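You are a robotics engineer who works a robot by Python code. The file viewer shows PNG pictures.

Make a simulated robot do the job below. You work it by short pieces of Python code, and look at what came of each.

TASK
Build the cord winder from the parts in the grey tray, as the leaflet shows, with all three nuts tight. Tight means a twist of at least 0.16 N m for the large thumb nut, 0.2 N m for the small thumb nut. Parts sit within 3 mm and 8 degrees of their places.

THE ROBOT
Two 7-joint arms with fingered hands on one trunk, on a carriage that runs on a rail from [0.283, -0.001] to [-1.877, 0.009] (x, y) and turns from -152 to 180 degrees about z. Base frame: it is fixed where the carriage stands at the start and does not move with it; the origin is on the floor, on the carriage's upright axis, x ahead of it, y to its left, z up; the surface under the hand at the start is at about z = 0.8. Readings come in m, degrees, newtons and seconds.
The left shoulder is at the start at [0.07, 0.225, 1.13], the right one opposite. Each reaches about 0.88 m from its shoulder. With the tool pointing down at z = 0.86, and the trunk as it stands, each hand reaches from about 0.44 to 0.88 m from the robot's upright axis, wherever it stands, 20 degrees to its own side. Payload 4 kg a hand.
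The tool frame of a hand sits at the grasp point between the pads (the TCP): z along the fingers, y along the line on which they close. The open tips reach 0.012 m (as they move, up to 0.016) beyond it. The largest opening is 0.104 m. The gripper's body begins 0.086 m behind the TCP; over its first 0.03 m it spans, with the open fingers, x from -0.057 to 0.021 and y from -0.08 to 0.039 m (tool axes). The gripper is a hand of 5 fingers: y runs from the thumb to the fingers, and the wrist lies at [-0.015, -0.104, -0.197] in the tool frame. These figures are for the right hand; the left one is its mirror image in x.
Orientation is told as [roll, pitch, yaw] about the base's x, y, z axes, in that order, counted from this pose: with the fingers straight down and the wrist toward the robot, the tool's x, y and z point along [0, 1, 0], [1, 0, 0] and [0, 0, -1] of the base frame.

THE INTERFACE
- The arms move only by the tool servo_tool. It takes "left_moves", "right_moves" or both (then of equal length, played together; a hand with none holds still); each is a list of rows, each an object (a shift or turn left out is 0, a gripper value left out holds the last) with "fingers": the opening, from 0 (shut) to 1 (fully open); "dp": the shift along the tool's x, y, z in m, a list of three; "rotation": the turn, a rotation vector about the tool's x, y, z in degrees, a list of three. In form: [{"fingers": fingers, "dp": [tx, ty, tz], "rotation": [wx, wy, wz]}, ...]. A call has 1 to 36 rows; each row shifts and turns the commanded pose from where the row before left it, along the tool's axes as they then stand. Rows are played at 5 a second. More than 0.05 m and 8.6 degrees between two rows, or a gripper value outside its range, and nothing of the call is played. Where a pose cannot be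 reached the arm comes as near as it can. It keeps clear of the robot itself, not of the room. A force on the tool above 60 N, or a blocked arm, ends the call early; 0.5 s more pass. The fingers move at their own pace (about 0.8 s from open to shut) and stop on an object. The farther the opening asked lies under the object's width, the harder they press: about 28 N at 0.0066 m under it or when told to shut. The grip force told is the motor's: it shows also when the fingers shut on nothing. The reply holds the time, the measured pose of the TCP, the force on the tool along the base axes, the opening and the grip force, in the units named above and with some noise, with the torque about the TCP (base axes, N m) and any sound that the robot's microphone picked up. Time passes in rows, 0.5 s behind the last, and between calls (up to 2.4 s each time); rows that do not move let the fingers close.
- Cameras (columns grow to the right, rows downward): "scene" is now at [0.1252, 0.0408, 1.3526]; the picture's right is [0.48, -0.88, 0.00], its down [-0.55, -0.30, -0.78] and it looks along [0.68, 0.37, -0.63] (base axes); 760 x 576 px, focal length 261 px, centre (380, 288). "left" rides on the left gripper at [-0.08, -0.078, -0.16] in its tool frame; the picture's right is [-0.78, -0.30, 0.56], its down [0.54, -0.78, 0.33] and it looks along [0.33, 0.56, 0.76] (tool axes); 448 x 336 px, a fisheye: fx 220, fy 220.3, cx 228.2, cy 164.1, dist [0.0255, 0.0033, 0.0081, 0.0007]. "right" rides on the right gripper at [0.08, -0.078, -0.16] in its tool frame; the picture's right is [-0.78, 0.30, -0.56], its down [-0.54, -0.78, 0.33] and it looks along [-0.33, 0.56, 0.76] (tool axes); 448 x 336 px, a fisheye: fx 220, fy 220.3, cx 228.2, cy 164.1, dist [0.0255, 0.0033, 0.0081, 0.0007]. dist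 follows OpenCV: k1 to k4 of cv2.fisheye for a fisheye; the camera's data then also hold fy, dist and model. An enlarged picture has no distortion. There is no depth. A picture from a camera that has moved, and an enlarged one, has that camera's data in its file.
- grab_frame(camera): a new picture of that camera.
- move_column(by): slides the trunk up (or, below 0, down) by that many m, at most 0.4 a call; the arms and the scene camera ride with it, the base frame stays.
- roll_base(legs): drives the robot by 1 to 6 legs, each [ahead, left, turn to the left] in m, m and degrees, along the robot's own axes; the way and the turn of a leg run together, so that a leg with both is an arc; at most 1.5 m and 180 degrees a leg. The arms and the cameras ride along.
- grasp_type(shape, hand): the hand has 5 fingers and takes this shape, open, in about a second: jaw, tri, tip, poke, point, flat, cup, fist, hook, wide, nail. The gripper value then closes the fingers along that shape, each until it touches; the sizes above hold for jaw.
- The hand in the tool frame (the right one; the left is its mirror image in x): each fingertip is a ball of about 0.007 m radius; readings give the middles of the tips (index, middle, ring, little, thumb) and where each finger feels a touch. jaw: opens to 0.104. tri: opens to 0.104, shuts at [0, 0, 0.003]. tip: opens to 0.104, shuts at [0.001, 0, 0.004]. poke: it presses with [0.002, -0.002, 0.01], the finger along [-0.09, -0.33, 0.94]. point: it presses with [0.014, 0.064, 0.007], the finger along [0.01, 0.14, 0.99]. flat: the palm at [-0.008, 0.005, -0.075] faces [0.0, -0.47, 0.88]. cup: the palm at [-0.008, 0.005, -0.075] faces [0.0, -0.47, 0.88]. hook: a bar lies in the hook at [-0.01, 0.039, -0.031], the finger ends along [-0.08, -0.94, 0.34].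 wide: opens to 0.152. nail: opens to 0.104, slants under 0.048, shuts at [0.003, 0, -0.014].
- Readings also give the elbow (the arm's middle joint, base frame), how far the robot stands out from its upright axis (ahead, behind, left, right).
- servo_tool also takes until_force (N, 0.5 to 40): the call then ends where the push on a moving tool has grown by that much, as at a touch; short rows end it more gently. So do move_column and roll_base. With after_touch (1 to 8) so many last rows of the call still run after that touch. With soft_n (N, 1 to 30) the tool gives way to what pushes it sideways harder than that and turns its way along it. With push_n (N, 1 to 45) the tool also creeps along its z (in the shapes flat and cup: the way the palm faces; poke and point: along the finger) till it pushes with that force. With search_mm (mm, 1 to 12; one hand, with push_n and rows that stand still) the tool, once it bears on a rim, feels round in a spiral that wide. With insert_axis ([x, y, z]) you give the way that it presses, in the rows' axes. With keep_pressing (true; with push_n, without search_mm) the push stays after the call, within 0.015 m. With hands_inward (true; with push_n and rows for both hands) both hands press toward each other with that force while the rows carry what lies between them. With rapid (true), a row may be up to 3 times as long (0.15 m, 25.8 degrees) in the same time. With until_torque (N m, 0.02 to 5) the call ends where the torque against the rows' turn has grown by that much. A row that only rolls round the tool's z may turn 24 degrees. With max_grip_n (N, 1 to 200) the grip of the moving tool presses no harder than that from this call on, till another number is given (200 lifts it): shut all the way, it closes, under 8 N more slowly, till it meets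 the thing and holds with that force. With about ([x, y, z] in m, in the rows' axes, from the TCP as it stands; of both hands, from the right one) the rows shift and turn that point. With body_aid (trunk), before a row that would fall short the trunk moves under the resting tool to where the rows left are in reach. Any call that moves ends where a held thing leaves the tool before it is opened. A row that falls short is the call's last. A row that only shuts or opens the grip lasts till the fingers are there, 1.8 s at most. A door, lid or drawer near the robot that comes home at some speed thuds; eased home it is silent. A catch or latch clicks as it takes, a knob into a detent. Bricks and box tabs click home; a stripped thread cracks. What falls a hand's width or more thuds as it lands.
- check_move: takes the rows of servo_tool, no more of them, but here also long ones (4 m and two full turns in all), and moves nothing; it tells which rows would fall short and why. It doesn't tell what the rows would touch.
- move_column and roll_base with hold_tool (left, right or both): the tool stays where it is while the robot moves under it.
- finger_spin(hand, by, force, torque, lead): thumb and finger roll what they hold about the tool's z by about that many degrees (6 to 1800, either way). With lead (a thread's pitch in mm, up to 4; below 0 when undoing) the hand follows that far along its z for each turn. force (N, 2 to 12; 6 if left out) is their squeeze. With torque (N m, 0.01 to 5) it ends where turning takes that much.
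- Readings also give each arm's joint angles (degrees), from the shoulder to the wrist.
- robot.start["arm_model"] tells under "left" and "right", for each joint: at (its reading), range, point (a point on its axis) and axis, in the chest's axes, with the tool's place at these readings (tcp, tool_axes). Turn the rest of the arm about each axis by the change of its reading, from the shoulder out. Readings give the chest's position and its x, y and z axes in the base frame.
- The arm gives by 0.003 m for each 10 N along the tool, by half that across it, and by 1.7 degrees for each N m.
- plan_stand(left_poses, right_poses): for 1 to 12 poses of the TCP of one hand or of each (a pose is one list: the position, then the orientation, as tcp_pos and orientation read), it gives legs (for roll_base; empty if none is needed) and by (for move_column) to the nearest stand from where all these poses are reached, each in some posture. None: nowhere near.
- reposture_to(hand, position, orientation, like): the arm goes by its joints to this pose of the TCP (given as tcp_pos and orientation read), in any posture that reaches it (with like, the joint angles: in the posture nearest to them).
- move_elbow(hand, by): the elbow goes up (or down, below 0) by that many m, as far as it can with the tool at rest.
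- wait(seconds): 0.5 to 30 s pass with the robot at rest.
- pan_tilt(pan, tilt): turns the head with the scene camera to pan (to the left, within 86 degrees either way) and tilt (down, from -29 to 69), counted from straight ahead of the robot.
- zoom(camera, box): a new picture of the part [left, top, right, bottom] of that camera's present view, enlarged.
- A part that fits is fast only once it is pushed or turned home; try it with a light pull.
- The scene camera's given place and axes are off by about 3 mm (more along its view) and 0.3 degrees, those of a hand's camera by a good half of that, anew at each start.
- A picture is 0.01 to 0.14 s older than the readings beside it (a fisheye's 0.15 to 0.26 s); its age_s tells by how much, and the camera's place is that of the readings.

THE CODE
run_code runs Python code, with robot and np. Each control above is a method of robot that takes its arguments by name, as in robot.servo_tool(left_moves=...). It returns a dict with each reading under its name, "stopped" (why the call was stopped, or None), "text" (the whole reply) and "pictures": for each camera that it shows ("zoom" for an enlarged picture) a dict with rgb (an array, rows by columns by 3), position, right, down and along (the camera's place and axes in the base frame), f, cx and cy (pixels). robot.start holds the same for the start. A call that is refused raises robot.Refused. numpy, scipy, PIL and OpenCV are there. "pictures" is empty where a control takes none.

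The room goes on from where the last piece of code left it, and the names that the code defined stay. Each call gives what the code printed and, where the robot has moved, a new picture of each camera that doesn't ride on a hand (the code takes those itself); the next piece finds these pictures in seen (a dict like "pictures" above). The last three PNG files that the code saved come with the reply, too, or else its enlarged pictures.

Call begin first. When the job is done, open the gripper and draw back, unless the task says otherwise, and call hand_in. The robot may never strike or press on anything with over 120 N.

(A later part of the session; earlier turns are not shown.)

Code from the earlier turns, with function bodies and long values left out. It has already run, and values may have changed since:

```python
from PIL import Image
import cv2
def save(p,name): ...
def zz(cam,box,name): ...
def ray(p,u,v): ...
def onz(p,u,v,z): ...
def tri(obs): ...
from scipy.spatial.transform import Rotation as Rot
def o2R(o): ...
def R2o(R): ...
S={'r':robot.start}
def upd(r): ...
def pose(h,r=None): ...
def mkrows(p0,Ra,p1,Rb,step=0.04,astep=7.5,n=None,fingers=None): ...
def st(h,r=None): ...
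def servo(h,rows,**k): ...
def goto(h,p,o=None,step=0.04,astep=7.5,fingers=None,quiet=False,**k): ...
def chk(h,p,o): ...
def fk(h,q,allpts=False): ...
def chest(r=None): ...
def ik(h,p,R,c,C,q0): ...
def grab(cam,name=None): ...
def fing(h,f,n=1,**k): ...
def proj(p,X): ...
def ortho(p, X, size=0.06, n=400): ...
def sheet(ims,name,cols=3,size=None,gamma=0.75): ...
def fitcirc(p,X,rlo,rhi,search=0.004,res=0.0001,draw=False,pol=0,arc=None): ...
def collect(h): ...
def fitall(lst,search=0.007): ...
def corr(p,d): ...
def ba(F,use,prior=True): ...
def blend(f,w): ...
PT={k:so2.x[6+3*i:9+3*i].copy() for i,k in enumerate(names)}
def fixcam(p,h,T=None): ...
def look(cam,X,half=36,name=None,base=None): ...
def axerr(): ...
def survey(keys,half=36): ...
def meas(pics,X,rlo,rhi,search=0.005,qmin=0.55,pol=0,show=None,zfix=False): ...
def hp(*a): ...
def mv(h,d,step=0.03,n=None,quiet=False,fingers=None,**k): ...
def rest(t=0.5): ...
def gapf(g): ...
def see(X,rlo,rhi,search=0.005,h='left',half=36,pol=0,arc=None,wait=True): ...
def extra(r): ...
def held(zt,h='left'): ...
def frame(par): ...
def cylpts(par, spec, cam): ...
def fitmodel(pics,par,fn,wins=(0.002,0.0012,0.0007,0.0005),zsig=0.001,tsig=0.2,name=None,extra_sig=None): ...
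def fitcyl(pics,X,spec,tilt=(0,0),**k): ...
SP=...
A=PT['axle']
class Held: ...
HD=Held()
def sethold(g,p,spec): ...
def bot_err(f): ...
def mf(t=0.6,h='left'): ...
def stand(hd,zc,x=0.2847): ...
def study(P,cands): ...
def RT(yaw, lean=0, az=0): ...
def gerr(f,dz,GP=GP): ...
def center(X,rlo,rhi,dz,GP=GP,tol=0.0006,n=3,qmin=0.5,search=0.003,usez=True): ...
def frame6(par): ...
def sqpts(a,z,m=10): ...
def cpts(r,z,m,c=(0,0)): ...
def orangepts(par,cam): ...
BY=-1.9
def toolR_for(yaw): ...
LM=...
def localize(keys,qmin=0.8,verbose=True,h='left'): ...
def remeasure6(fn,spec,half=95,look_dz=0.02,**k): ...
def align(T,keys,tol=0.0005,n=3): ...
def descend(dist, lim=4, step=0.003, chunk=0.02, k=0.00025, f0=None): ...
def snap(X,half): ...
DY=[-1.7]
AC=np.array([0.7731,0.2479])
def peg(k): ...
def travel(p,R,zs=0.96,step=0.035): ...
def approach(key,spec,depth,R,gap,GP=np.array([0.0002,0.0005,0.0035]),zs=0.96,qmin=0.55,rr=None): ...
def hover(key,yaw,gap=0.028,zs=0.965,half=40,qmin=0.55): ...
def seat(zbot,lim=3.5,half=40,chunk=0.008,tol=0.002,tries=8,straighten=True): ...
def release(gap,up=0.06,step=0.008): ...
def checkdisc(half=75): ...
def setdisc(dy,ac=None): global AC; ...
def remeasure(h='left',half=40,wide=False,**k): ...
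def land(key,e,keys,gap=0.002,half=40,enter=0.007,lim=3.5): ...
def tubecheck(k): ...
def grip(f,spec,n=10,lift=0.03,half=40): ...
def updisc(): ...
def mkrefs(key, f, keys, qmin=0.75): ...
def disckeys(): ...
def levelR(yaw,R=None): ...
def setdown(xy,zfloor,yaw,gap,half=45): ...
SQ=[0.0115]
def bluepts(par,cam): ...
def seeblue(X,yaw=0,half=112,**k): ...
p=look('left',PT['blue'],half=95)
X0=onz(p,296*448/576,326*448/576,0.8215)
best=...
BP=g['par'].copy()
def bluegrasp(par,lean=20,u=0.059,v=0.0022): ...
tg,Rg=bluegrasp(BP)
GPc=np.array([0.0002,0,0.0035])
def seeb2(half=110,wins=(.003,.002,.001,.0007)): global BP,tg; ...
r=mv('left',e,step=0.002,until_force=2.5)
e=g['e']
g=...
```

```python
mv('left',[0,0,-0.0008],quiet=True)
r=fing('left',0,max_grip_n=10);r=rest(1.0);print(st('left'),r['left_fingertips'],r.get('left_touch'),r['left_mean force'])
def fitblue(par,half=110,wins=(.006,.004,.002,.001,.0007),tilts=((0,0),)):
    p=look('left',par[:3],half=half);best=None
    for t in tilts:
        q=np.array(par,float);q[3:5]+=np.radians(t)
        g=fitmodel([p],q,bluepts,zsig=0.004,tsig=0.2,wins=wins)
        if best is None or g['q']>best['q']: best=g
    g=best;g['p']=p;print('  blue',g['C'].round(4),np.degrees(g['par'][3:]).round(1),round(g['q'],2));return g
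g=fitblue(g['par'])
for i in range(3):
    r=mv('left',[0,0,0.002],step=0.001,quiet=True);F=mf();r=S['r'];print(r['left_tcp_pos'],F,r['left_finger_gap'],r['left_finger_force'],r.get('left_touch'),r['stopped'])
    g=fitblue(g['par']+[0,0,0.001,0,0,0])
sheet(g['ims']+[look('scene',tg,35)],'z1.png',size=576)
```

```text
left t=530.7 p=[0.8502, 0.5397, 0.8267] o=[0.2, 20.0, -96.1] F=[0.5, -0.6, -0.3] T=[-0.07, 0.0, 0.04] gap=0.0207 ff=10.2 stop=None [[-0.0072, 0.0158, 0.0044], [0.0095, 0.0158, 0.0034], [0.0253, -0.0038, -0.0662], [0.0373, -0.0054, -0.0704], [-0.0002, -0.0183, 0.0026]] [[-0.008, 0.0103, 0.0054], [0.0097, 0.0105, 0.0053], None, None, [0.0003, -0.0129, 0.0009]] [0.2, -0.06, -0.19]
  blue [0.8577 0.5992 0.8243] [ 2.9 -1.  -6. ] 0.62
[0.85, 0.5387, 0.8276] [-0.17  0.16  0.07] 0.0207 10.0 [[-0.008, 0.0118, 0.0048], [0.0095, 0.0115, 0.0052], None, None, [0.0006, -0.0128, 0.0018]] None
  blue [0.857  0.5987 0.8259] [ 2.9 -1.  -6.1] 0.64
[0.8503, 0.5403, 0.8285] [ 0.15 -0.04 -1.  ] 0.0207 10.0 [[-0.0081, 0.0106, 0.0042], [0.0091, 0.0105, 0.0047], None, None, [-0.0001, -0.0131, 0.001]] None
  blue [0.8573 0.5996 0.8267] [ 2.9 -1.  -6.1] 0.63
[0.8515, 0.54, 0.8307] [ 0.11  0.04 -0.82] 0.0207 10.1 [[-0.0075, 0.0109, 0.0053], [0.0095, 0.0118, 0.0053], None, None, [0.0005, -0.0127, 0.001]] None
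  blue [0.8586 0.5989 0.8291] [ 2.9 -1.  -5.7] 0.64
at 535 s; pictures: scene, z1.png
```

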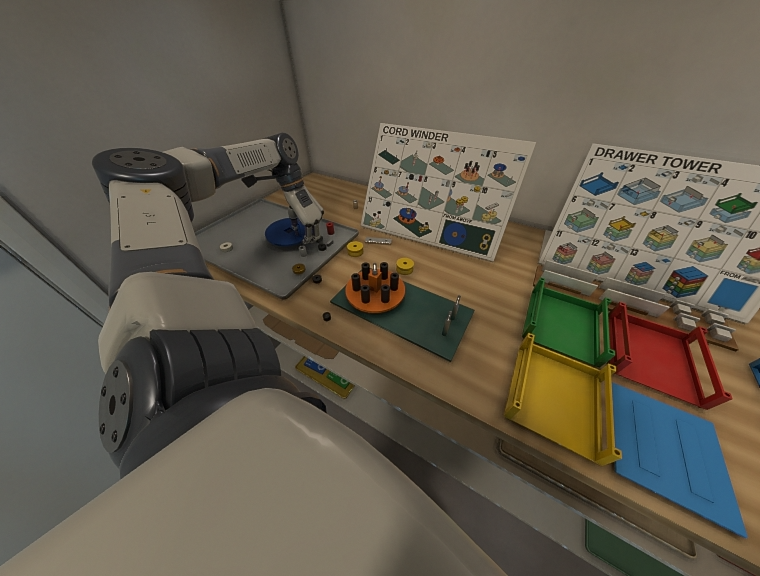

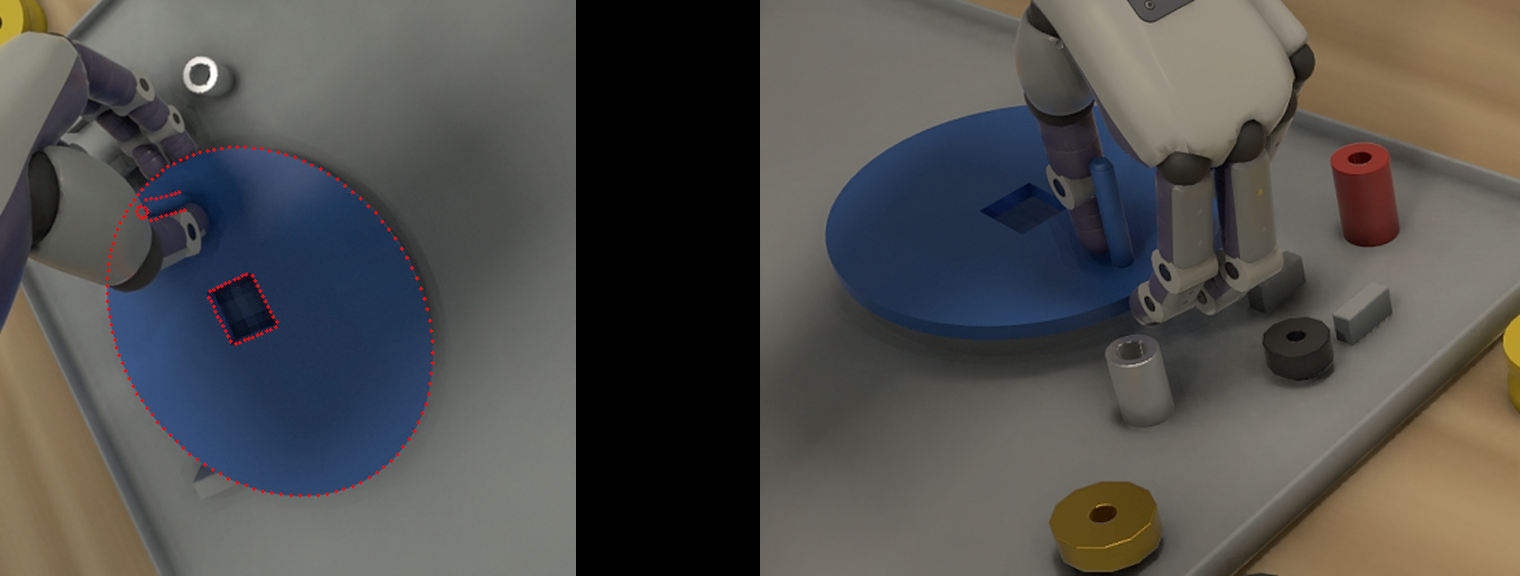

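```python
def holdblue(g):
    tp,tR=g['p']['tool'];HD.top=tR.T@(g['C']-tp);HD.R=tR.T@frame6(g['par']);HD.ax=HD.R[:,2];HD.bot=HD.top-HD.ax*0.006
    print('  in hand',(HD.top*1000).round(1),HD.ax.round(3))
def predblue():
    tp,tR=pose('left');R=tR@HD.R;ax=R[:,2];return np.r_[tp+tR@HD.top,-ax[1],ax[0],np.arctan2(R[1,0],R[0,0])]
def reblue():
    rest();g=fitblue(predblue(),wins=(.003,.002,.001,.0007));assert g['q']>0.45;holdblue(g);return g
holdblue(g);rest(4);g=reblue()
mv('left',[0,0,0.05],step=0.008);g=reblue()
Rt=toolR_for(1.7);print(R2o(Rt))
goto('left',np.array([0.84,0.56,0.94])-Rt@HD.top,Rt,step=0.012);g=reblue()
goto('left',np.array([0.80,0.40,0.945])-Rt@HD.top,Rt,step=0.015);g=reblue();print(S['r']['left_joint angles'])
go=checkdisc(half=60)
sheet(g['ims']+go['ims']+[grab('left')],'z1.png',size=448)
```

```text
in hand [  0.8 -55.8  22.8] [-0.008 -0.292 -0.957]
  blue [0.8576 0.599  0.829 ] [ 3.1 -1.  -5.3] 0.61
  in hand [ -0.3 -55.7  22.8] [-0.009 -0.289 -0.957]
left t=541.5 p=[0.8505, 0.5402, 0.883] o=[0.2, 20.0, -96.1] F=[-0.9, 0.1, -1.1] T=[-0.08, 0.02, -0.03] gap=0.0201 ff=9.9 stop=None
  blue [0.8582 0.599  0.8796] [ 3.4 -1.  -6.1] 0.62
  in hand [  1.3 -55.7  23.2] [-0.008 -0.283 -0.959]
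[ -0.46524692  16.41538565 -88.418022  ]
left t=543.9 p=[0.8408, 0.4981, 0.9448] o=[-0.3, 16.6, -88.2] F=[-0.2, -0.8, -1.4] T=[-0.07, -0.02, -0.02] gap=0.0201 ff=10.1 stop=None
  blue [0.8388 0.5574 0.938 ] [ 0.2 -0.2  2.6] 0.58
  in hand [  0.4 -55.7  23.1] [-0.009 -0.28  -0.96 ]
left t=547.0 p=[0.8014, 0.3408, 0.9514] o=[-0.7, 16.4, -88.5] F=[0.3, -0.4, -1.8] T=[-0.08, -0.01, -0.02] gap=0.0197 ff=9.6 stop=None
  blue [0.8007 0.4009 0.9452] [ 0.5 -0.3  1.8] 0.55
  in hand [  1.7 -55.8  23. ] [-0.019 -0.273 -0.962]
[-18.8, 96.7, 32.7, 98.0, 116.6, -92.7, -58.2]
 disc [0.7729 0.2486 0.8757] [ 0.5 -0.1  0.4] 0.65
at 548 s; pictures: scene, z1.png
```

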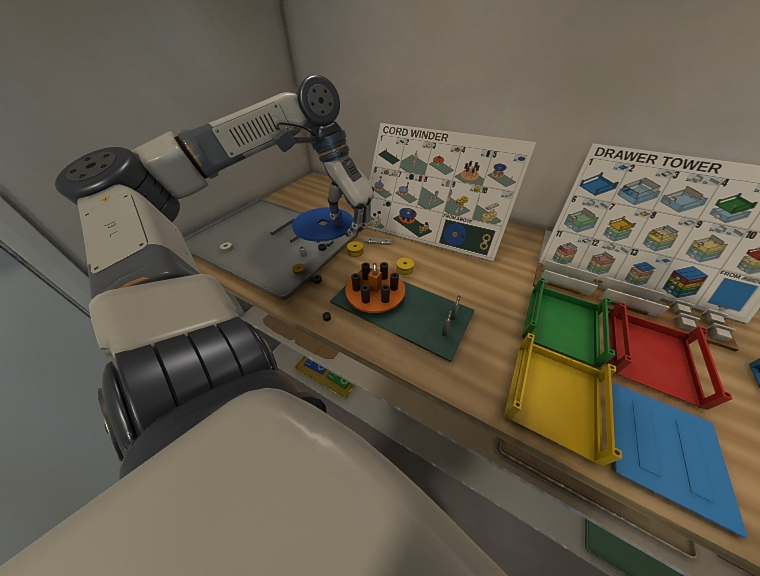

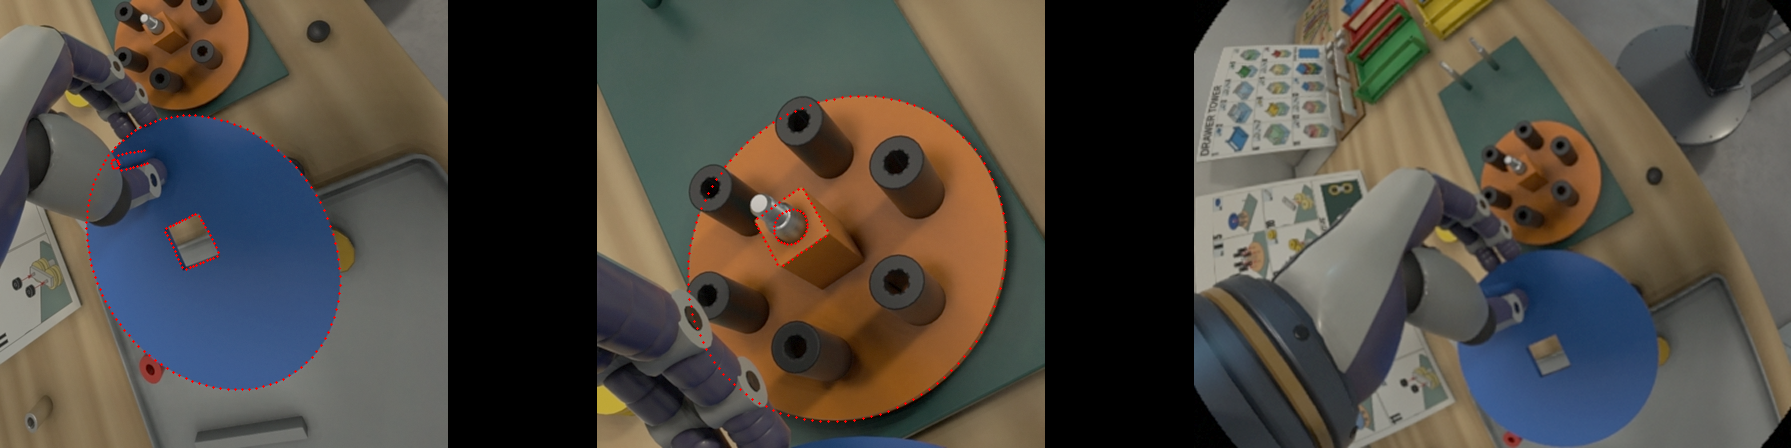

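```python
def reelyaw():
    b=grab('left');P=[];Q=[]
    for k in range(6):
        X=peg(k);X[2]=0.8685;p=look('left',X,base=b)
        if p is None: continue
        f=fitcirc(p,X,.0097,.0101,search=0.003)
        if f['q']>0.6: P.append(X[:2]);Q.append(f['C'][:2])
    P=np.array(P);Q=np.array(Q);a=P-P.mean(0);c=Q-Q.mean(0)
    d=np.degrees(np.arctan2((a[:,0]*c[:,1]-a[:,1]*c[:,0]).sum(),(a*c).sum()));print(' reel yaw',round(DY[0]+d,2),len(P),((Q-P).mean(0)*1000).round(1));return DY[0]+d
ry=reelyaw();fa=see(A,*LM['axle'],search=0.003);print(fa['C'],fa['q'])
setdisc(ry)
Rt=toolR_for(ry)
r=goto('left',np.array([A[0],A[1],0.940])-Rt@HD.top,Rt,step=0.012);print(r['left_joint angles']);g=reblue()
e=np.array([A[0],A[1],0.916])-g['C'];mv('left',e,step=0.004,until_force=3)
g=reblue();fa=see(A,*LM['axle'],search=0.004,wait=False);print(fa['C'],fa['q'],((fa['C']-g['C'])*1000).round(1))
sheet(g['ims']+[fa['p'],look('scene',A,45)],'z1.png',size=448)
```

```text
reel yaw 0.76 6 [-0.1  0.5]
[0.77261597 0.24819203 0.9044301 ] 0.9583333333333334
left t=551.8 p=[0.7719, 0.1858, 0.9479] o=[-0.9, 15.9, -89.4] F=[-0.1, -0.2, -0.9] T=[-0.01, 0.04, 0.02] gap=0.0195 ff=10.1 stop=None
[-28.3, 113.7, 36.2, 112.9, 125.7, -71.3, -41.1]
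  blue [0.7738 0.2467 0.9416] [-0.2  0.3 -0.3] 0.54
  in hand [  2.3 -56.1  22.4] [-0.011 -0.276 -0.961]
left t=554.1 p=[0.772, 0.1879, 0.9217] o=[-1.0, 15.8, -89.4] F=[-0.1, -0.1, -1.1] T=[-0.04, 0.03, 0.04] gap=0.0196 ff=10.1 stop=None
  blue [0.7727 0.248  0.9153] [-0.4  0.5 -0.2] 0.61
  in hand [  1.4 -56.   22.3] [-0.007 -0.28  -0.96 ]
[0.77293958 0.24810672 0.9044301 ] 1.0 [  0.3   0.1 -10.9]
at 555 s; pictures: scene, z1.png
```

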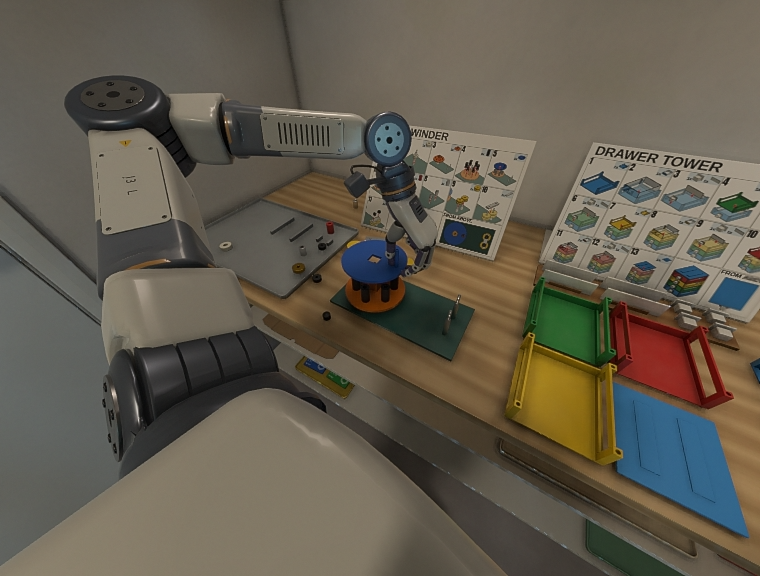

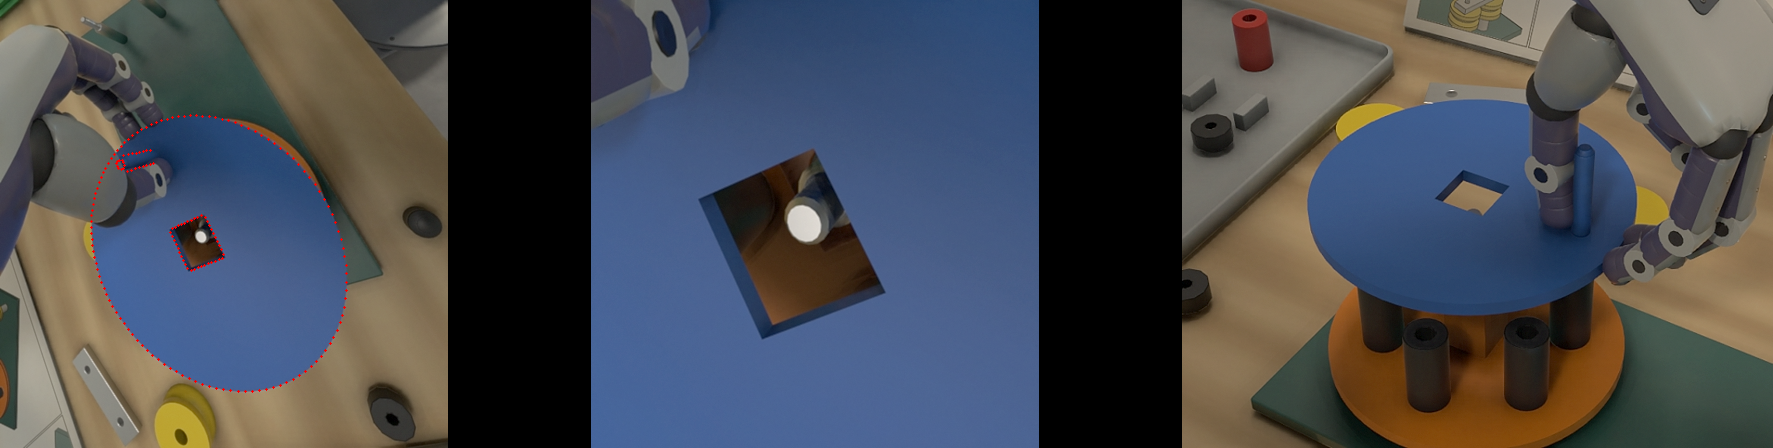

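```python
Rt=toolR_for(ry);tp,tR=g['p']['tool'];c=np.array([fa['C'][0],fa['C'][1],0.895])
p0,R_=pose('left');r=goto('left',p0+(c-Rt@HD.top-tp),Rt@tR.T@R_,step=0.004,until_force=3)
g=reblue();fa=see(A,*LM['axle'],search=0.004,wait=False);e=fa['C']-g['C'];print(fa['C'],fa['q'],(e*1000).round(1))
r=mv('left',[e[0],e[1],0.8825-g['C'][2]],step=0.002,until_force=2.5)
g=reblue();fa=see(A,*LM['axle'],search=0.004,wait=False);e=fa['C']-g['C'];print(fa['C'],fa['q'],(e*1000).round(1))
p=look('left',g['C'],half=30)
def drawsq(im,c,yaw,a,X,size,col):
    n=im.shape[0];R=Rot.from_euler('z',yaw,degrees=True).as_matrix()
    P=np.array([[a,a,0],[-a,a,0],[-a,-a,0],[a,-a,0]])@R.T+c
    uv=np.c_[(X[1]-P[:,1]),(X[0]-P[:,0])]*n/size+(n-1)/2
    cv2.polylines(im,[np.int32(uv*16)],True,col,1,cv2.LINE_AA,4)
Xh=np.array([g['C'][0],g['C'][1],0.8745]);im=ortho(p,Xh,0.04,600);im=(255*(im/255.)**0.6).astype(np.uint8)
drawsq(im,g['C'],np.degrees(g['par'][5]),.0116,Xh,0.04,(0,255,0))
sheet([im,p,look('scene',g['C'],20)],'z1.png',size=560,gamma=0.9)
```

```text
left t=556.2 p=[0.7736, 0.1894, 0.8997] o=[-0.8, 16.4, -89.0] F=[-0.5, 0.3, -1.9] T=[-0.04, 0.02, -0.02] gap=0.0196 ff=9.8 stop=None
  blue [0.7728 0.2483 0.8945] [0.2 0.4 0.3] 0.62
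  in hand [  1.2 -56.   22.2] [-0.007 -0.279 -0.96 ]
[0.77263054 0.24753584 0.9044301 ] 1.0 [-0.2 -0.8  9.9]
left t=558.4 p=[0.7735, 0.1869, 0.8896] o=[-0.8, 16.4, -88.5] F=[0.6, 0.9, -1.1] T=[-0.02, -0.02, 0.04] gap=0.0196 ff=10.2 stop=None
  blue [0.7729 0.2462 0.8839] [0.4 0.5 1. ] 0.66
  in hand [  1.3 -55.9  22.3] [-0.005 -0.275 -0.961]
[0.77281308 0.24680446 0.9044301 ] 1.0 [-0.1  0.6 20.5]
at 559 s; pictures: scene
```

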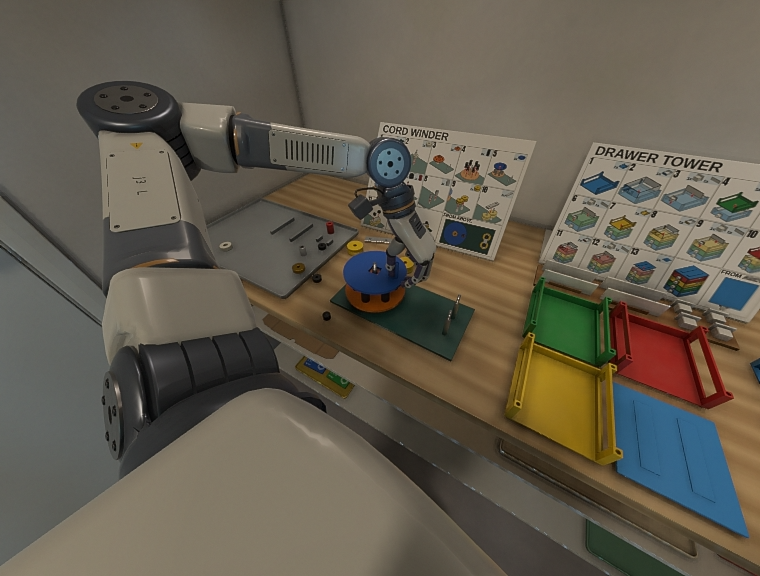

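View /workdir/runs/start0/z1.png

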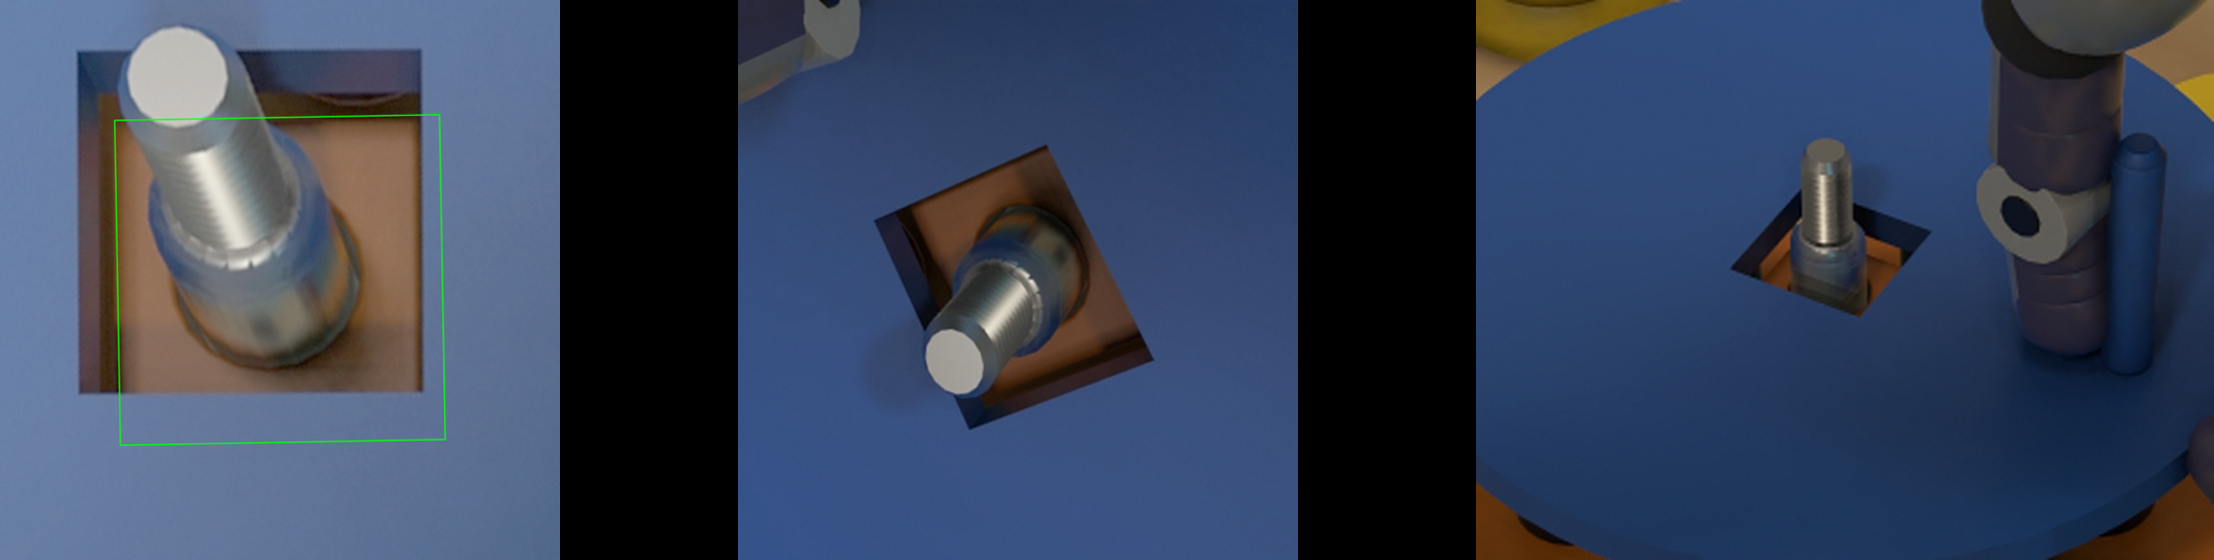

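```python
def sheet(ims,name,cols=3,size=None,gamma=0.75):
    ims=[np.asarray(i['rgb'] if isinstance(i,dict) else i) for i in ims if i is not None]
    if size: ims=[cv2.resize(i,(int(size*i.shape[1]/i.shape[0]),size),interpolation=cv2.INTER_CUBIC) for i in ims]
    rows=[]
    for k in range(0,len(ims),cols):
        h=max(i.shape[0] for i in ims[k:k+cols]);rows.append(np.hstack([np.pad(i,((0,h-i.shape[0]),(0,0),(0,0))) for i in ims[k:k+cols]]))
    w=max(r.shape[1] for r in rows);o=np.vstack([np.pad(r,((0,0),(0,w-r.shape[1]),(0,0))) for r in rows])
    if w>1900: o=cv2.resize(o,None,fx=1900/w,fy=1900/w,interpolation=cv2.INTER_AREA)
    Image.fromarray((255*(o/255.)**gamma).astype(np.uint8)).save(name)
mv('left',[0.00035,0.00085,0]);g=reblue()
def holeview(g):
    p=look('left',g['C'],half=30);Xh=np.array([g['C'][0],g['C'][1],0.8745]);im=ortho(p,Xh,0.04,600);im=(255*(im/255.)**0.7).astype(np.uint8)
    drawsq(im,g['C'],np.degrees(g['par'][5]),.0116,Xh,0.04,(0,255,0));return im
im0=holeview(g)
for i in range(4):
    r=mv('left',[0,0,-0.0025],step=0.001,until_force=2.5,quiet=True);F=mf();print(S['r']['left_tcp_pos'],F,S['r']['left_ft_torque'],r['stopped']);g=reblue()
    if r['stopped'] or F[2]>-0.2 or abs(np.degrees(g['par'][3]))>1.8: break
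sheet([im0,holeview(g),look('scene',g['C'],30)],'z1.png',size=520,gamma=0.9)
```

```text
left t=559.5 p=[0.7736, 0.1887, 0.8894] o=[-0.8, 16.4, -88.5] F=[-0.1, -0.1, -0.7] T=[-0.05, 0.03, 0.01] gap=0.0196 ff=9.3 stop=None
  blue [0.7726 0.2483 0.8836] [0.2 0.5 1. ] 0.63
  in hand [  1.3 -56.   22.2] [-0.004 -0.278 -0.96 ]
[0.7742, 0.189, 0.8863] [ 0.17 -0.14 -0.92] [-0.06, 0.06, -0.03] None
  blue [0.7742 0.2488 0.8812] [0.1 0.7 0.9] 0.59
  in hand [  2.2 -56.1  22.1] [-0.001 -0.28  -0.96 ]
[0.7722, 0.1888, 0.8846] [-0.2   0.32  0.84] [0.04, 0.01, 0.02] stopped in row 3 (left hand): the force on the tool changed by as much as was asked; the commanded pose now lies on the row's line, as far along as the tool got
  blue [0.7739 0.2493 0.8807] [ 1.4 -0.1  0.6] 0.63
  in hand [  2.8 -56.5  21.2] [-0.017 -0.262 -0.965]
at 565 s; pictures: scene, z1.png
```

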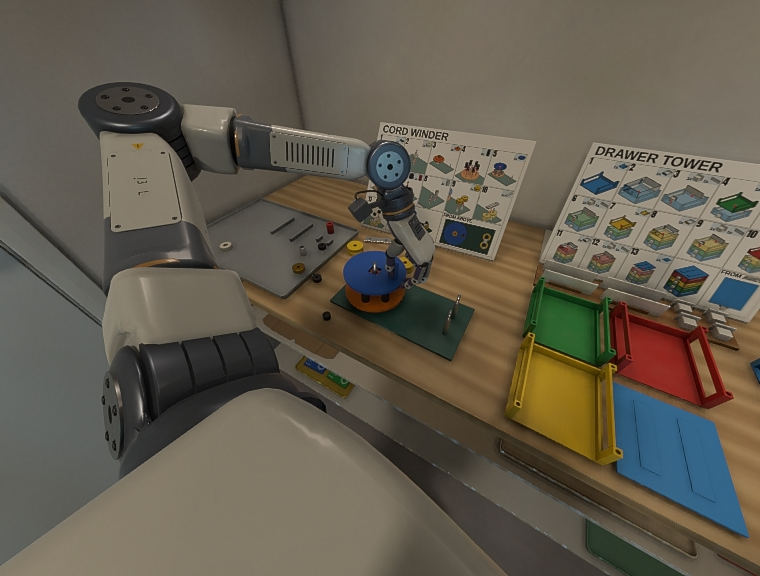

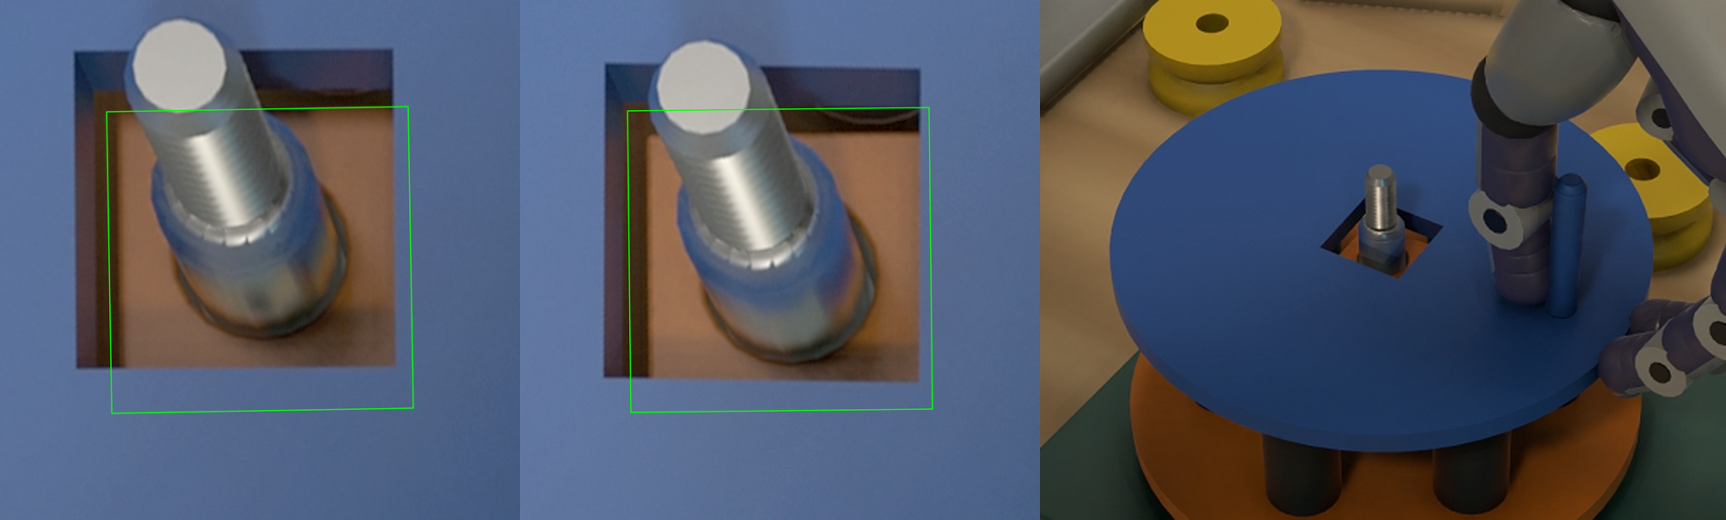

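```python
def sqonly(par,cam):
    P,T=sqpts(SQ[0],0,m=16);R=frame6(par);return P@R.T+par[:3],T@R.T
def hubvis(par,cam):
    P,T=sqpts(.0109,0,m=16);k=np.r_[0:4,8:32]  # far (+x) and left (+y) edges
    P=P[np.r_[0:8,16:32]];T=T[np.r_[0:8,16:32]]
    Pc,Tc=cpts(.0066,0,36);m=(Pc[:,0]*0.95+Pc[:,1]*0.35)<0.001
    R=frame6(par);return np.vstack([P,Pc[m]])@R.T+par[:3],np.vstack([T,Tc[m]])@R.T
def fine():
    g=reblue();p=look('left',g['C'],half=30);best=None
    for dy in (-2,0,2):
        b=fitmodel([p],g['par']+[0,0,0,0,0,np.radians(dy)],sqonly,zsig=0.00005,tsig=0.0005,wins=(.001,.0007,.0004))
        if best is None or b['q']>best['q']: best=b
    b=best;fa=fitcirc(look('left',A),A,*LM['axle'],search=0.004)
    hb=fitmodel([p],np.r_[fa['C'][:2],0.8745,0,0,np.radians(ry)],hubvis,zsig=0.00005,tsig=0.0005,wins=(.0007,.0005,.0003))
    e=hb['C']-b['C'];dyaw=np.degrees(hb['par'][5]-b['par'][5])
    print('  hole yaw',np.degrees(b['par'][5]).round(1),round(b['q'],2),'hub yaw',np.degrees(hb['par'][5]).round(1),round(hb['q'],2),'err',(e*1000).round(2),'axle-hub',((fa['C']-hb['C'])[:2]*1000).round(2))
    sheet([b['ims'][0],hb['ims'][0],look('scene',g['C'],30)],'z1.png',size=520,gamma=0.6)
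    return g,e,dyaw
mv('left',[0,0,0.0015]);g,e,dyaw=fine()
```

```text
left t=565.3 p=[0.7737, 0.1889, 0.8868] o=[-0.8, 16.4, -88.4] F=[-0.4, 0.5, -0.8] T=[-0.05, -0.03, 0.0] gap=0.0211 ff=10.0 stop=None
  blue [0.7746 0.2488 0.8818] [0.4 0.7 0.3] 0.62
  in hand [  2.9 -56.3  21.9] [-0.002 -0.275 -0.961]
  hole yaw -0.3 0.92 hub yaw 0.9 0.93 err [-1.23 -0.68 -7.27] axle-hub [-0.34 -0.27]
at 566 s; pictures: scene, z1.png
```

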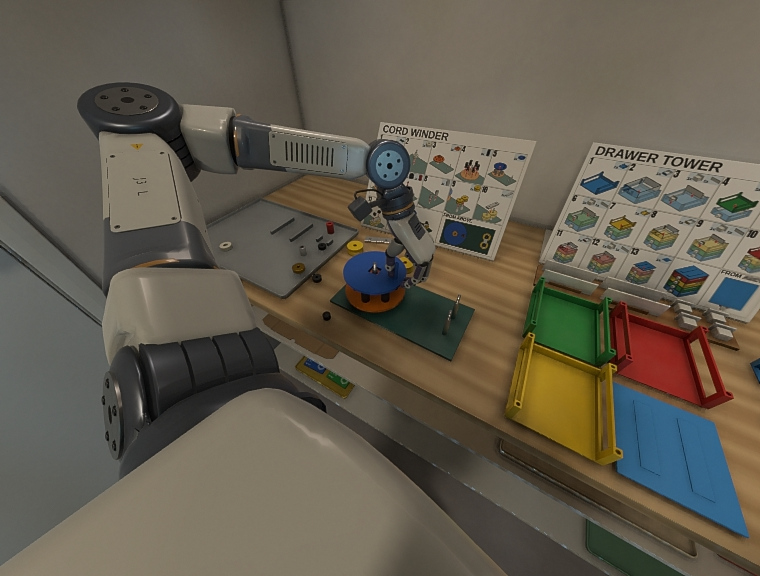

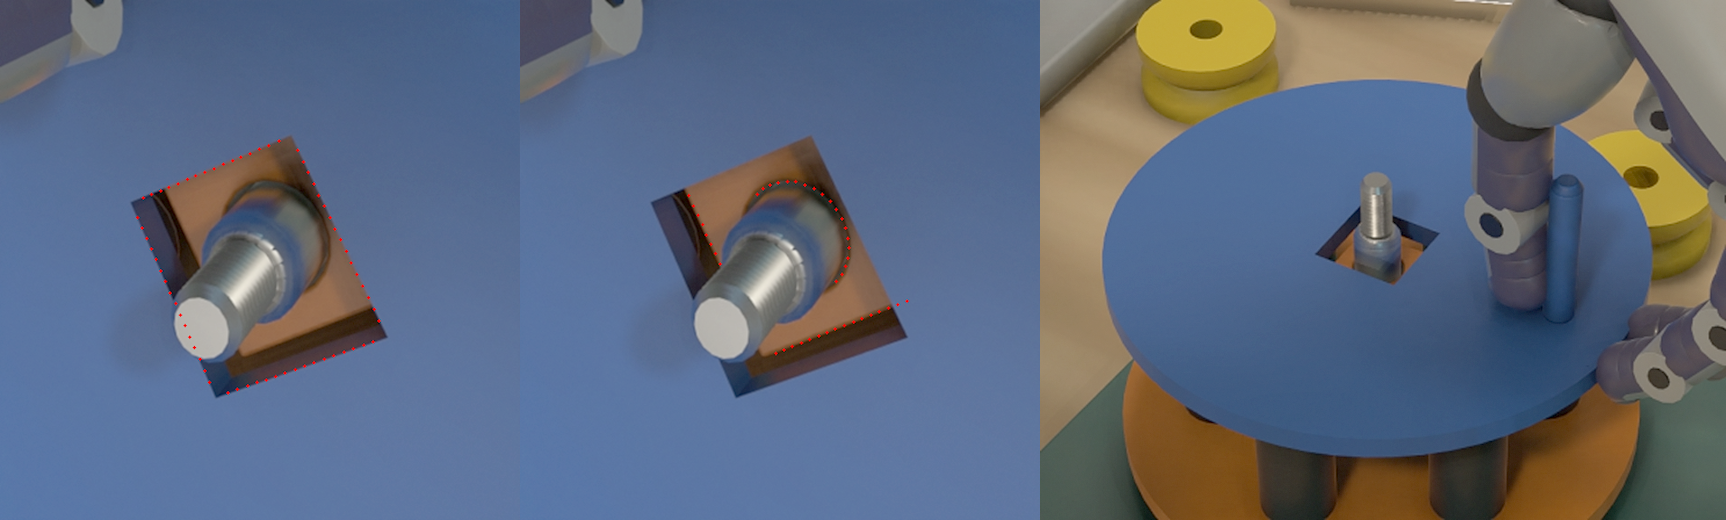

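```python
def turn_about(c_tool,dyaw,d):
    p0,R=pose('left');Rz=Rot.from_euler('z',dyaw,degrees=True).as_matrix();c=p0+R@c_tool
    return goto('left',c+np.array(d)-Rz@R@c_tool,Rz@R,quiet=True)
turn_about(HD.top,dyaw,[e[0],e[1],0]);g,e,dyaw=fine()
for i in range(9):
    ok=np.hypot(*e[:2])<0.00045
    dz=-0.0012 if ok or e[2]>-0.0052 else 0
    mv('left',[e[0]*0.8,e[1]*0.8,dz],quiet=True);F=mf();print(S['r']['left_tcp_pos'],F)
    g,e,dyaw=fine()
    if F[2]>0.3 or e[2]>-0.001: break
```

```text
blue [0.7732 0.2487 0.8818] [0.4 0.7 1.4] 0.62
  in hand [  3.  -56.2  21.9] [-0.003 -0.272 -0.962]
  hole yaw 0.7 0.92 hub yaw 0.8 0.95 err [-0.11 -0.64 -7.28] axle-hub [-0.14 -0.19]
[0.7733, 0.187, 0.8866] [-0.03  0.23 -0.99]
  blue [0.7724 0.2466 0.8809] [0.5 0.2 1.9] 0.66
  in hand [  1.8 -56.1  22. ] [-0.011 -0.27  -0.963]
  hole yaw 1.3 0.91 hub yaw 1.5 1.0 err [-0.08 -0.09 -6.39] axle-hub [-0.27 -0.12]
[0.7741, 0.1883, 0.8856] [-0.42  0.11 -0.59]
  blue [0.773  0.248  0.8801] [0.4 0.1 1.5] 0.66
  in hand [  1.7 -56.1  22. ] [-0.012 -0.271 -0.962]
  hole yaw 1.3 0.94 hub yaw 1.1 1.0 err [ 0.18  0.01 -5.65] axle-hub [-0.29 -0.15]
[0.7743, 0.1871, 0.8848] [ 0.3  -0.04 -0.97]
  blue [0.7726 0.2467 0.879 ] [0.4 0.1 1.5] 0.66
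  in hand [  1.8 -56.1  22. ] [-0.012 -0.272 -0.962]
  hole yaw 1.3 0.94 hub yaw 0.9 1.0 err [ 0.17 -0.03 -4.48] axle-hub [-0.31 -0.17]
[0.7743, 0.1876, 0.8833] [-0.04  0.31 -1.  ]
  blue [0.773  0.2474 0.8775] [0.5 0.  1.9] 0.67
  in hand [  1.8 -56.1  22.1] [-0.014 -0.27  -0.963]
  hole yaw 1.3 0.94 hub yaw 0.9 1.0 err [ 0.05 -0.15 -2.99] axle-hub [-0.31 -0.14]
[0.7737, 0.1874, 0.883] [-0.28  0.01 -0.91]
  blue [0.7731 0.247  0.8771] [0.7 0.  1.5] 0.62
  in hand [  2.6 -56.   21.9] [-0.014 -0.267 -0.964]
  hole yaw 0.8 0.94 hub yaw 0.9 0.93 err [-0.6   0.12 -2.62] axle-hub [-0.17 -0.23]
[0.7737, 0.1875, 0.8802] [-0.3   0.24 -1.04]
  blue [0.7729 0.2475 0.8745] [ 0.7 -0.2  1.2] 0.69
  in hand [  2.7 -55.9  22. ] [-0.017 -0.267 -0.964]
  hole yaw 0.5 0.95 hub yaw 0.8 1.0 err [-0.17  0.42 -0.02] axle-hub [-0.34 -0.19]
at 576 s; pictures: scene, z1.png
```

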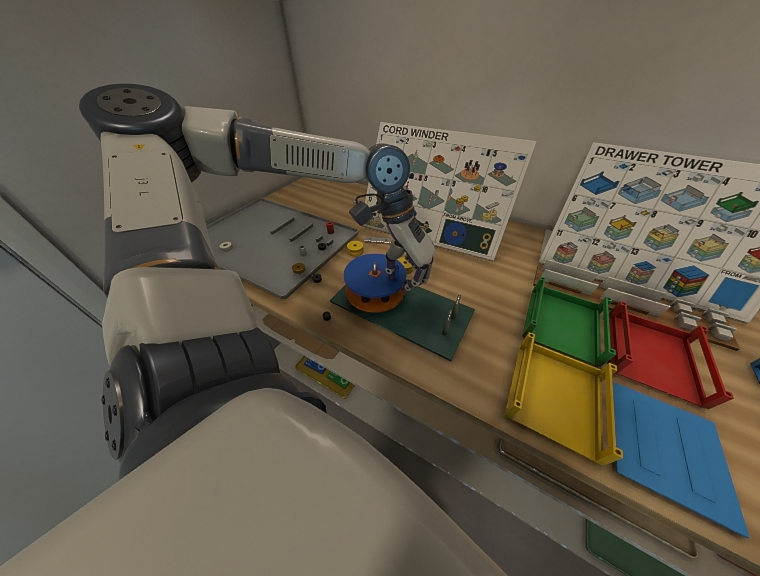

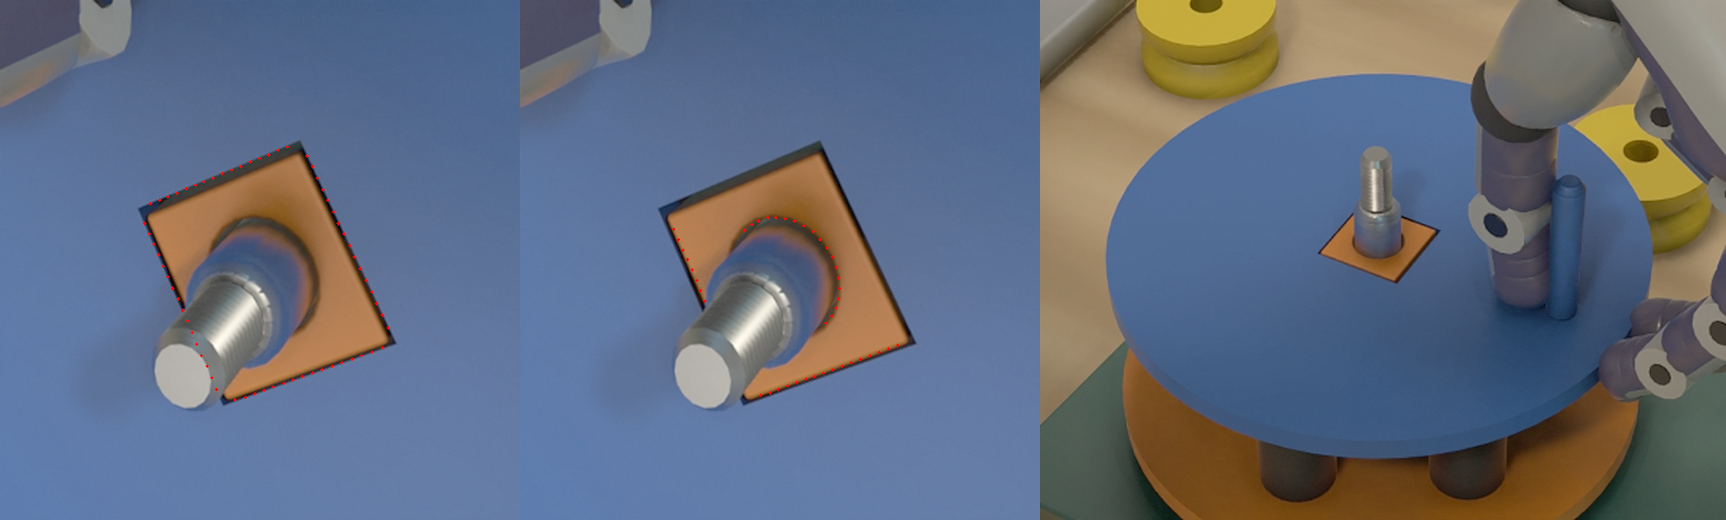

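```python
turn_about(HD.top,-2.6,[0,0,-0.0005]);F=mf();print(F);g,e,dyaw=fine()
if F[2]<-0.3: mv('left',[0,0,-0.0008]);print(mf())
r=fing('left',gapf(0.034));print(r['left_finger_gap'],r.get('left_touch'))
r=mv('left',[0,0,0.05],step=0.004,until_force=3);assert not r['stopped']
mv('left',[0,0,0.04],step=0.02)
travel([0.79,0.31,0.98],RT(0),zs=0.97);rest()
def bluecheck(yaw=BY,half=85):
    rest();p=look('left',[AC[0],AC[1],0.88],half=half);best=None
    for dy in (-6,-3,0,3,6):
        g=fitmodel([p],np.r_[AC,0.8745,0,0,np.radians(yaw+dy)],bluepts,zsig=0.002,tsig=0.05,wins=(.003,.002,.001,.0007))
        if best is None or g['q']>best['q']: best=g
    print(' blue',best['C'].round(4),np.degrees(best['par'][3:]).round(1),round(best['q'],2));return best
g=bluecheck()
sheet(g['ims']+[look('scene',[AC[0],AC[1],0.86],35)],'z1.png',size=576)
```

```text
[-0.16  0.33 -0.35]
  blue [0.7731 0.2474 0.8753] [ 0.9 -0.2 -0.1] 0.63
  in hand [  2.7 -55.9  21.9] [-0.017 -0.263 -0.965]
  hole yaw -1.6 0.98 hub yaw 0.4 0.81 err [-0.01  0.43 -0.75] axle-hub [-0.28 -0.12]
left t=578.3 p=[0.7707, 0.1882, 0.8812] o=[-0.7, 16.2, -89.9] F=[0.5, 1.3, -2.3] T=[-0.04, -0.01, -0.02] gap=0.0191 ff=10.3 stop=None
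[-0.22 -0.09 -0.71]
0.0351 None
left t=583.2 p=[0.7705, 0.1895, 0.9302] o=[-0.7, 16.1, -89.9] F=[-0.2, -0.1, 0.1] T=[-0.01, -0.02, -0.03] gap=0.0351 ff=0.0 stop=None
left t=584.3 p=[0.7713, 0.1874, 0.9722] o=[-0.7, 16.1, -89.8] F=[0.9, 0.3, -0.5] T=[0.0, 0.0, 0.01] gap=0.0351 ff=0.0 stop=None
 travel [0.7897, 0.3089, 0.9782] [0.1, -0.1, -0.1] [-3.4, 76.5, 38.4, 127.8, 72.5, -99.4, 40.3] elbow [0.5125, 0.5143, 0.986]
 blue [0.773  0.2478 0.8734] [-0.2 -0.3 -1.5] 0.77
at 588 s; pictures: scene, z1.png
```

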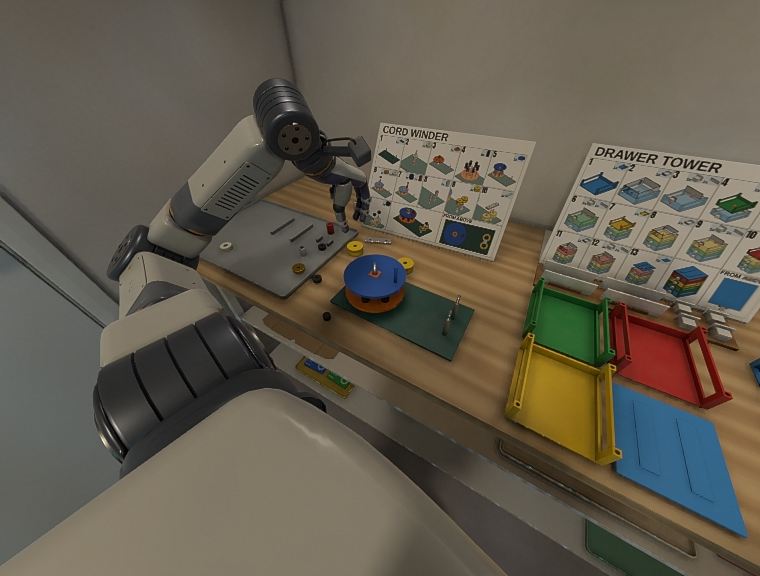

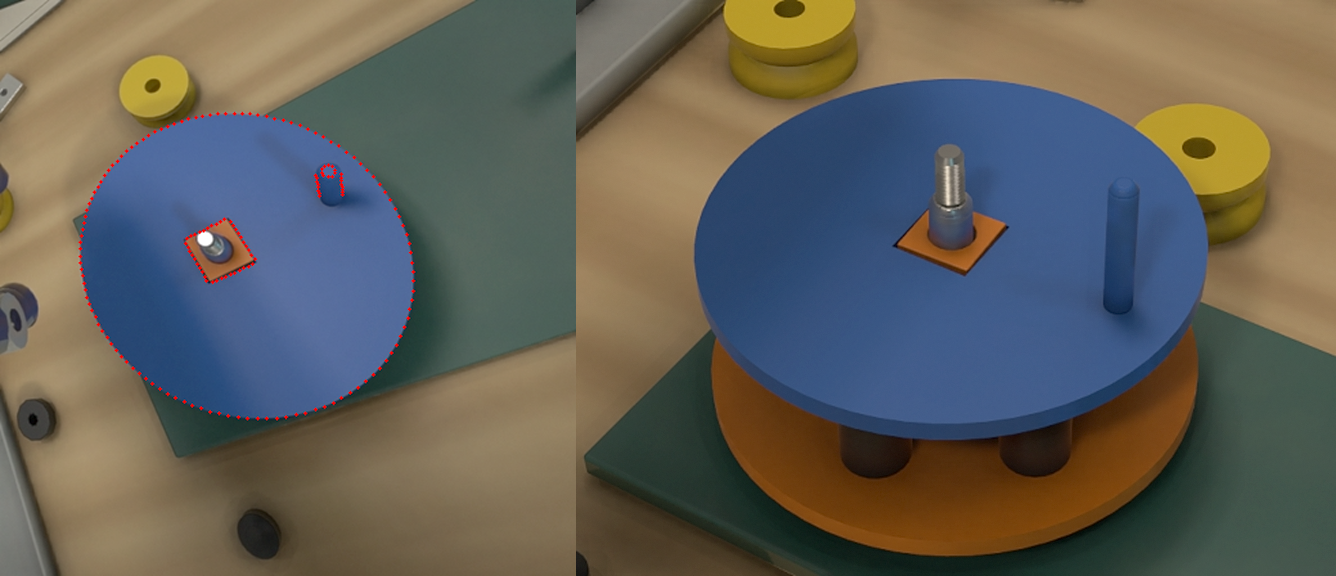

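```python
r=upd(robot.move_elbow(hand='left',by=0.12));print(r['left_elbow'],r['left_joint angles'])
PT['white1'][2]=0.816
f=approach('white1',SP['white'],0.0022,RT(20),0.050,zs=0.95)
print(st('left'))
g=grip(f,SP['white'],n=10)
f,e=hover('axle',0,gap=0.045,zs=0.97)
```

```text
[0.4755, 0.5293, 1.0425] [-58.3, 82.0, 85.7, 128.0, 77.2, -87.6, 43.2]
 travel [0.724, 0.7227, 0.863] [0.2, -0.2, 20.4] [-42.0, 59.0, 82.3, 76.2, 65.2, -79.7, -13.7] elbow [0.3889, 0.5145, 0.9304]
 seen [0.7222 0.7222 0.816 ] [ -2.2  -0.6 -46.4] 0.94
 seen [  1.    0.2 -15.7] 0.9
  err [ 0.7  0.3 -1.9] q 0.82
  err [ 0.6  0.3 -1.9] q 0.81
  err [-0.1  0.3 -2.8] q 0.79
left t=601.7 p=[0.7223, 0.7213, 0.8199] o=[0.2, -0.3, 20.4] F=[-0.4, -0.2, 0.1] T=[0.01, -0.01, -0.01] gap=0.0494 ff=0.0 stop=None
 grip 0.023 10.2 [[-0.0064, 0.0109, 0.0035], [0.0082, 0.0125, 0.0039], None, None, [0.0008, -0.0158, 0.0032]]
 lifted 0.0224 9.4 [[-0.0062, 0.0113, 0.0039], [0.0078, 0.0115, 0.0039], None, None, [0.0008, -0.0163, 0.0027]]
held top [ 1.8  -0.98  3.45] bot [ 1.93 -1.05 15.45] tilt(world) [0.7 0.4] q 0.78
 travel [0.7733, 0.2464, 0.964] [-0.7, -0.5, -0.1] [-42.8, 88.2, 68.8, 135.4, 75.9, -89.0, 57.4] elbow [0.5124, 0.521, 1.0533]
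held top [ 2.34 -0.32  3.62] bot [ 2.34 -0.48 15.61] tilt(world) [-0.8  0.3] q 0.84
 target [-0.9 -0.9  0. ] err [ -0.7  -1.3 -44.3] q 0.96
at 612 s; pictures: scene, z0.png, z1.png
```

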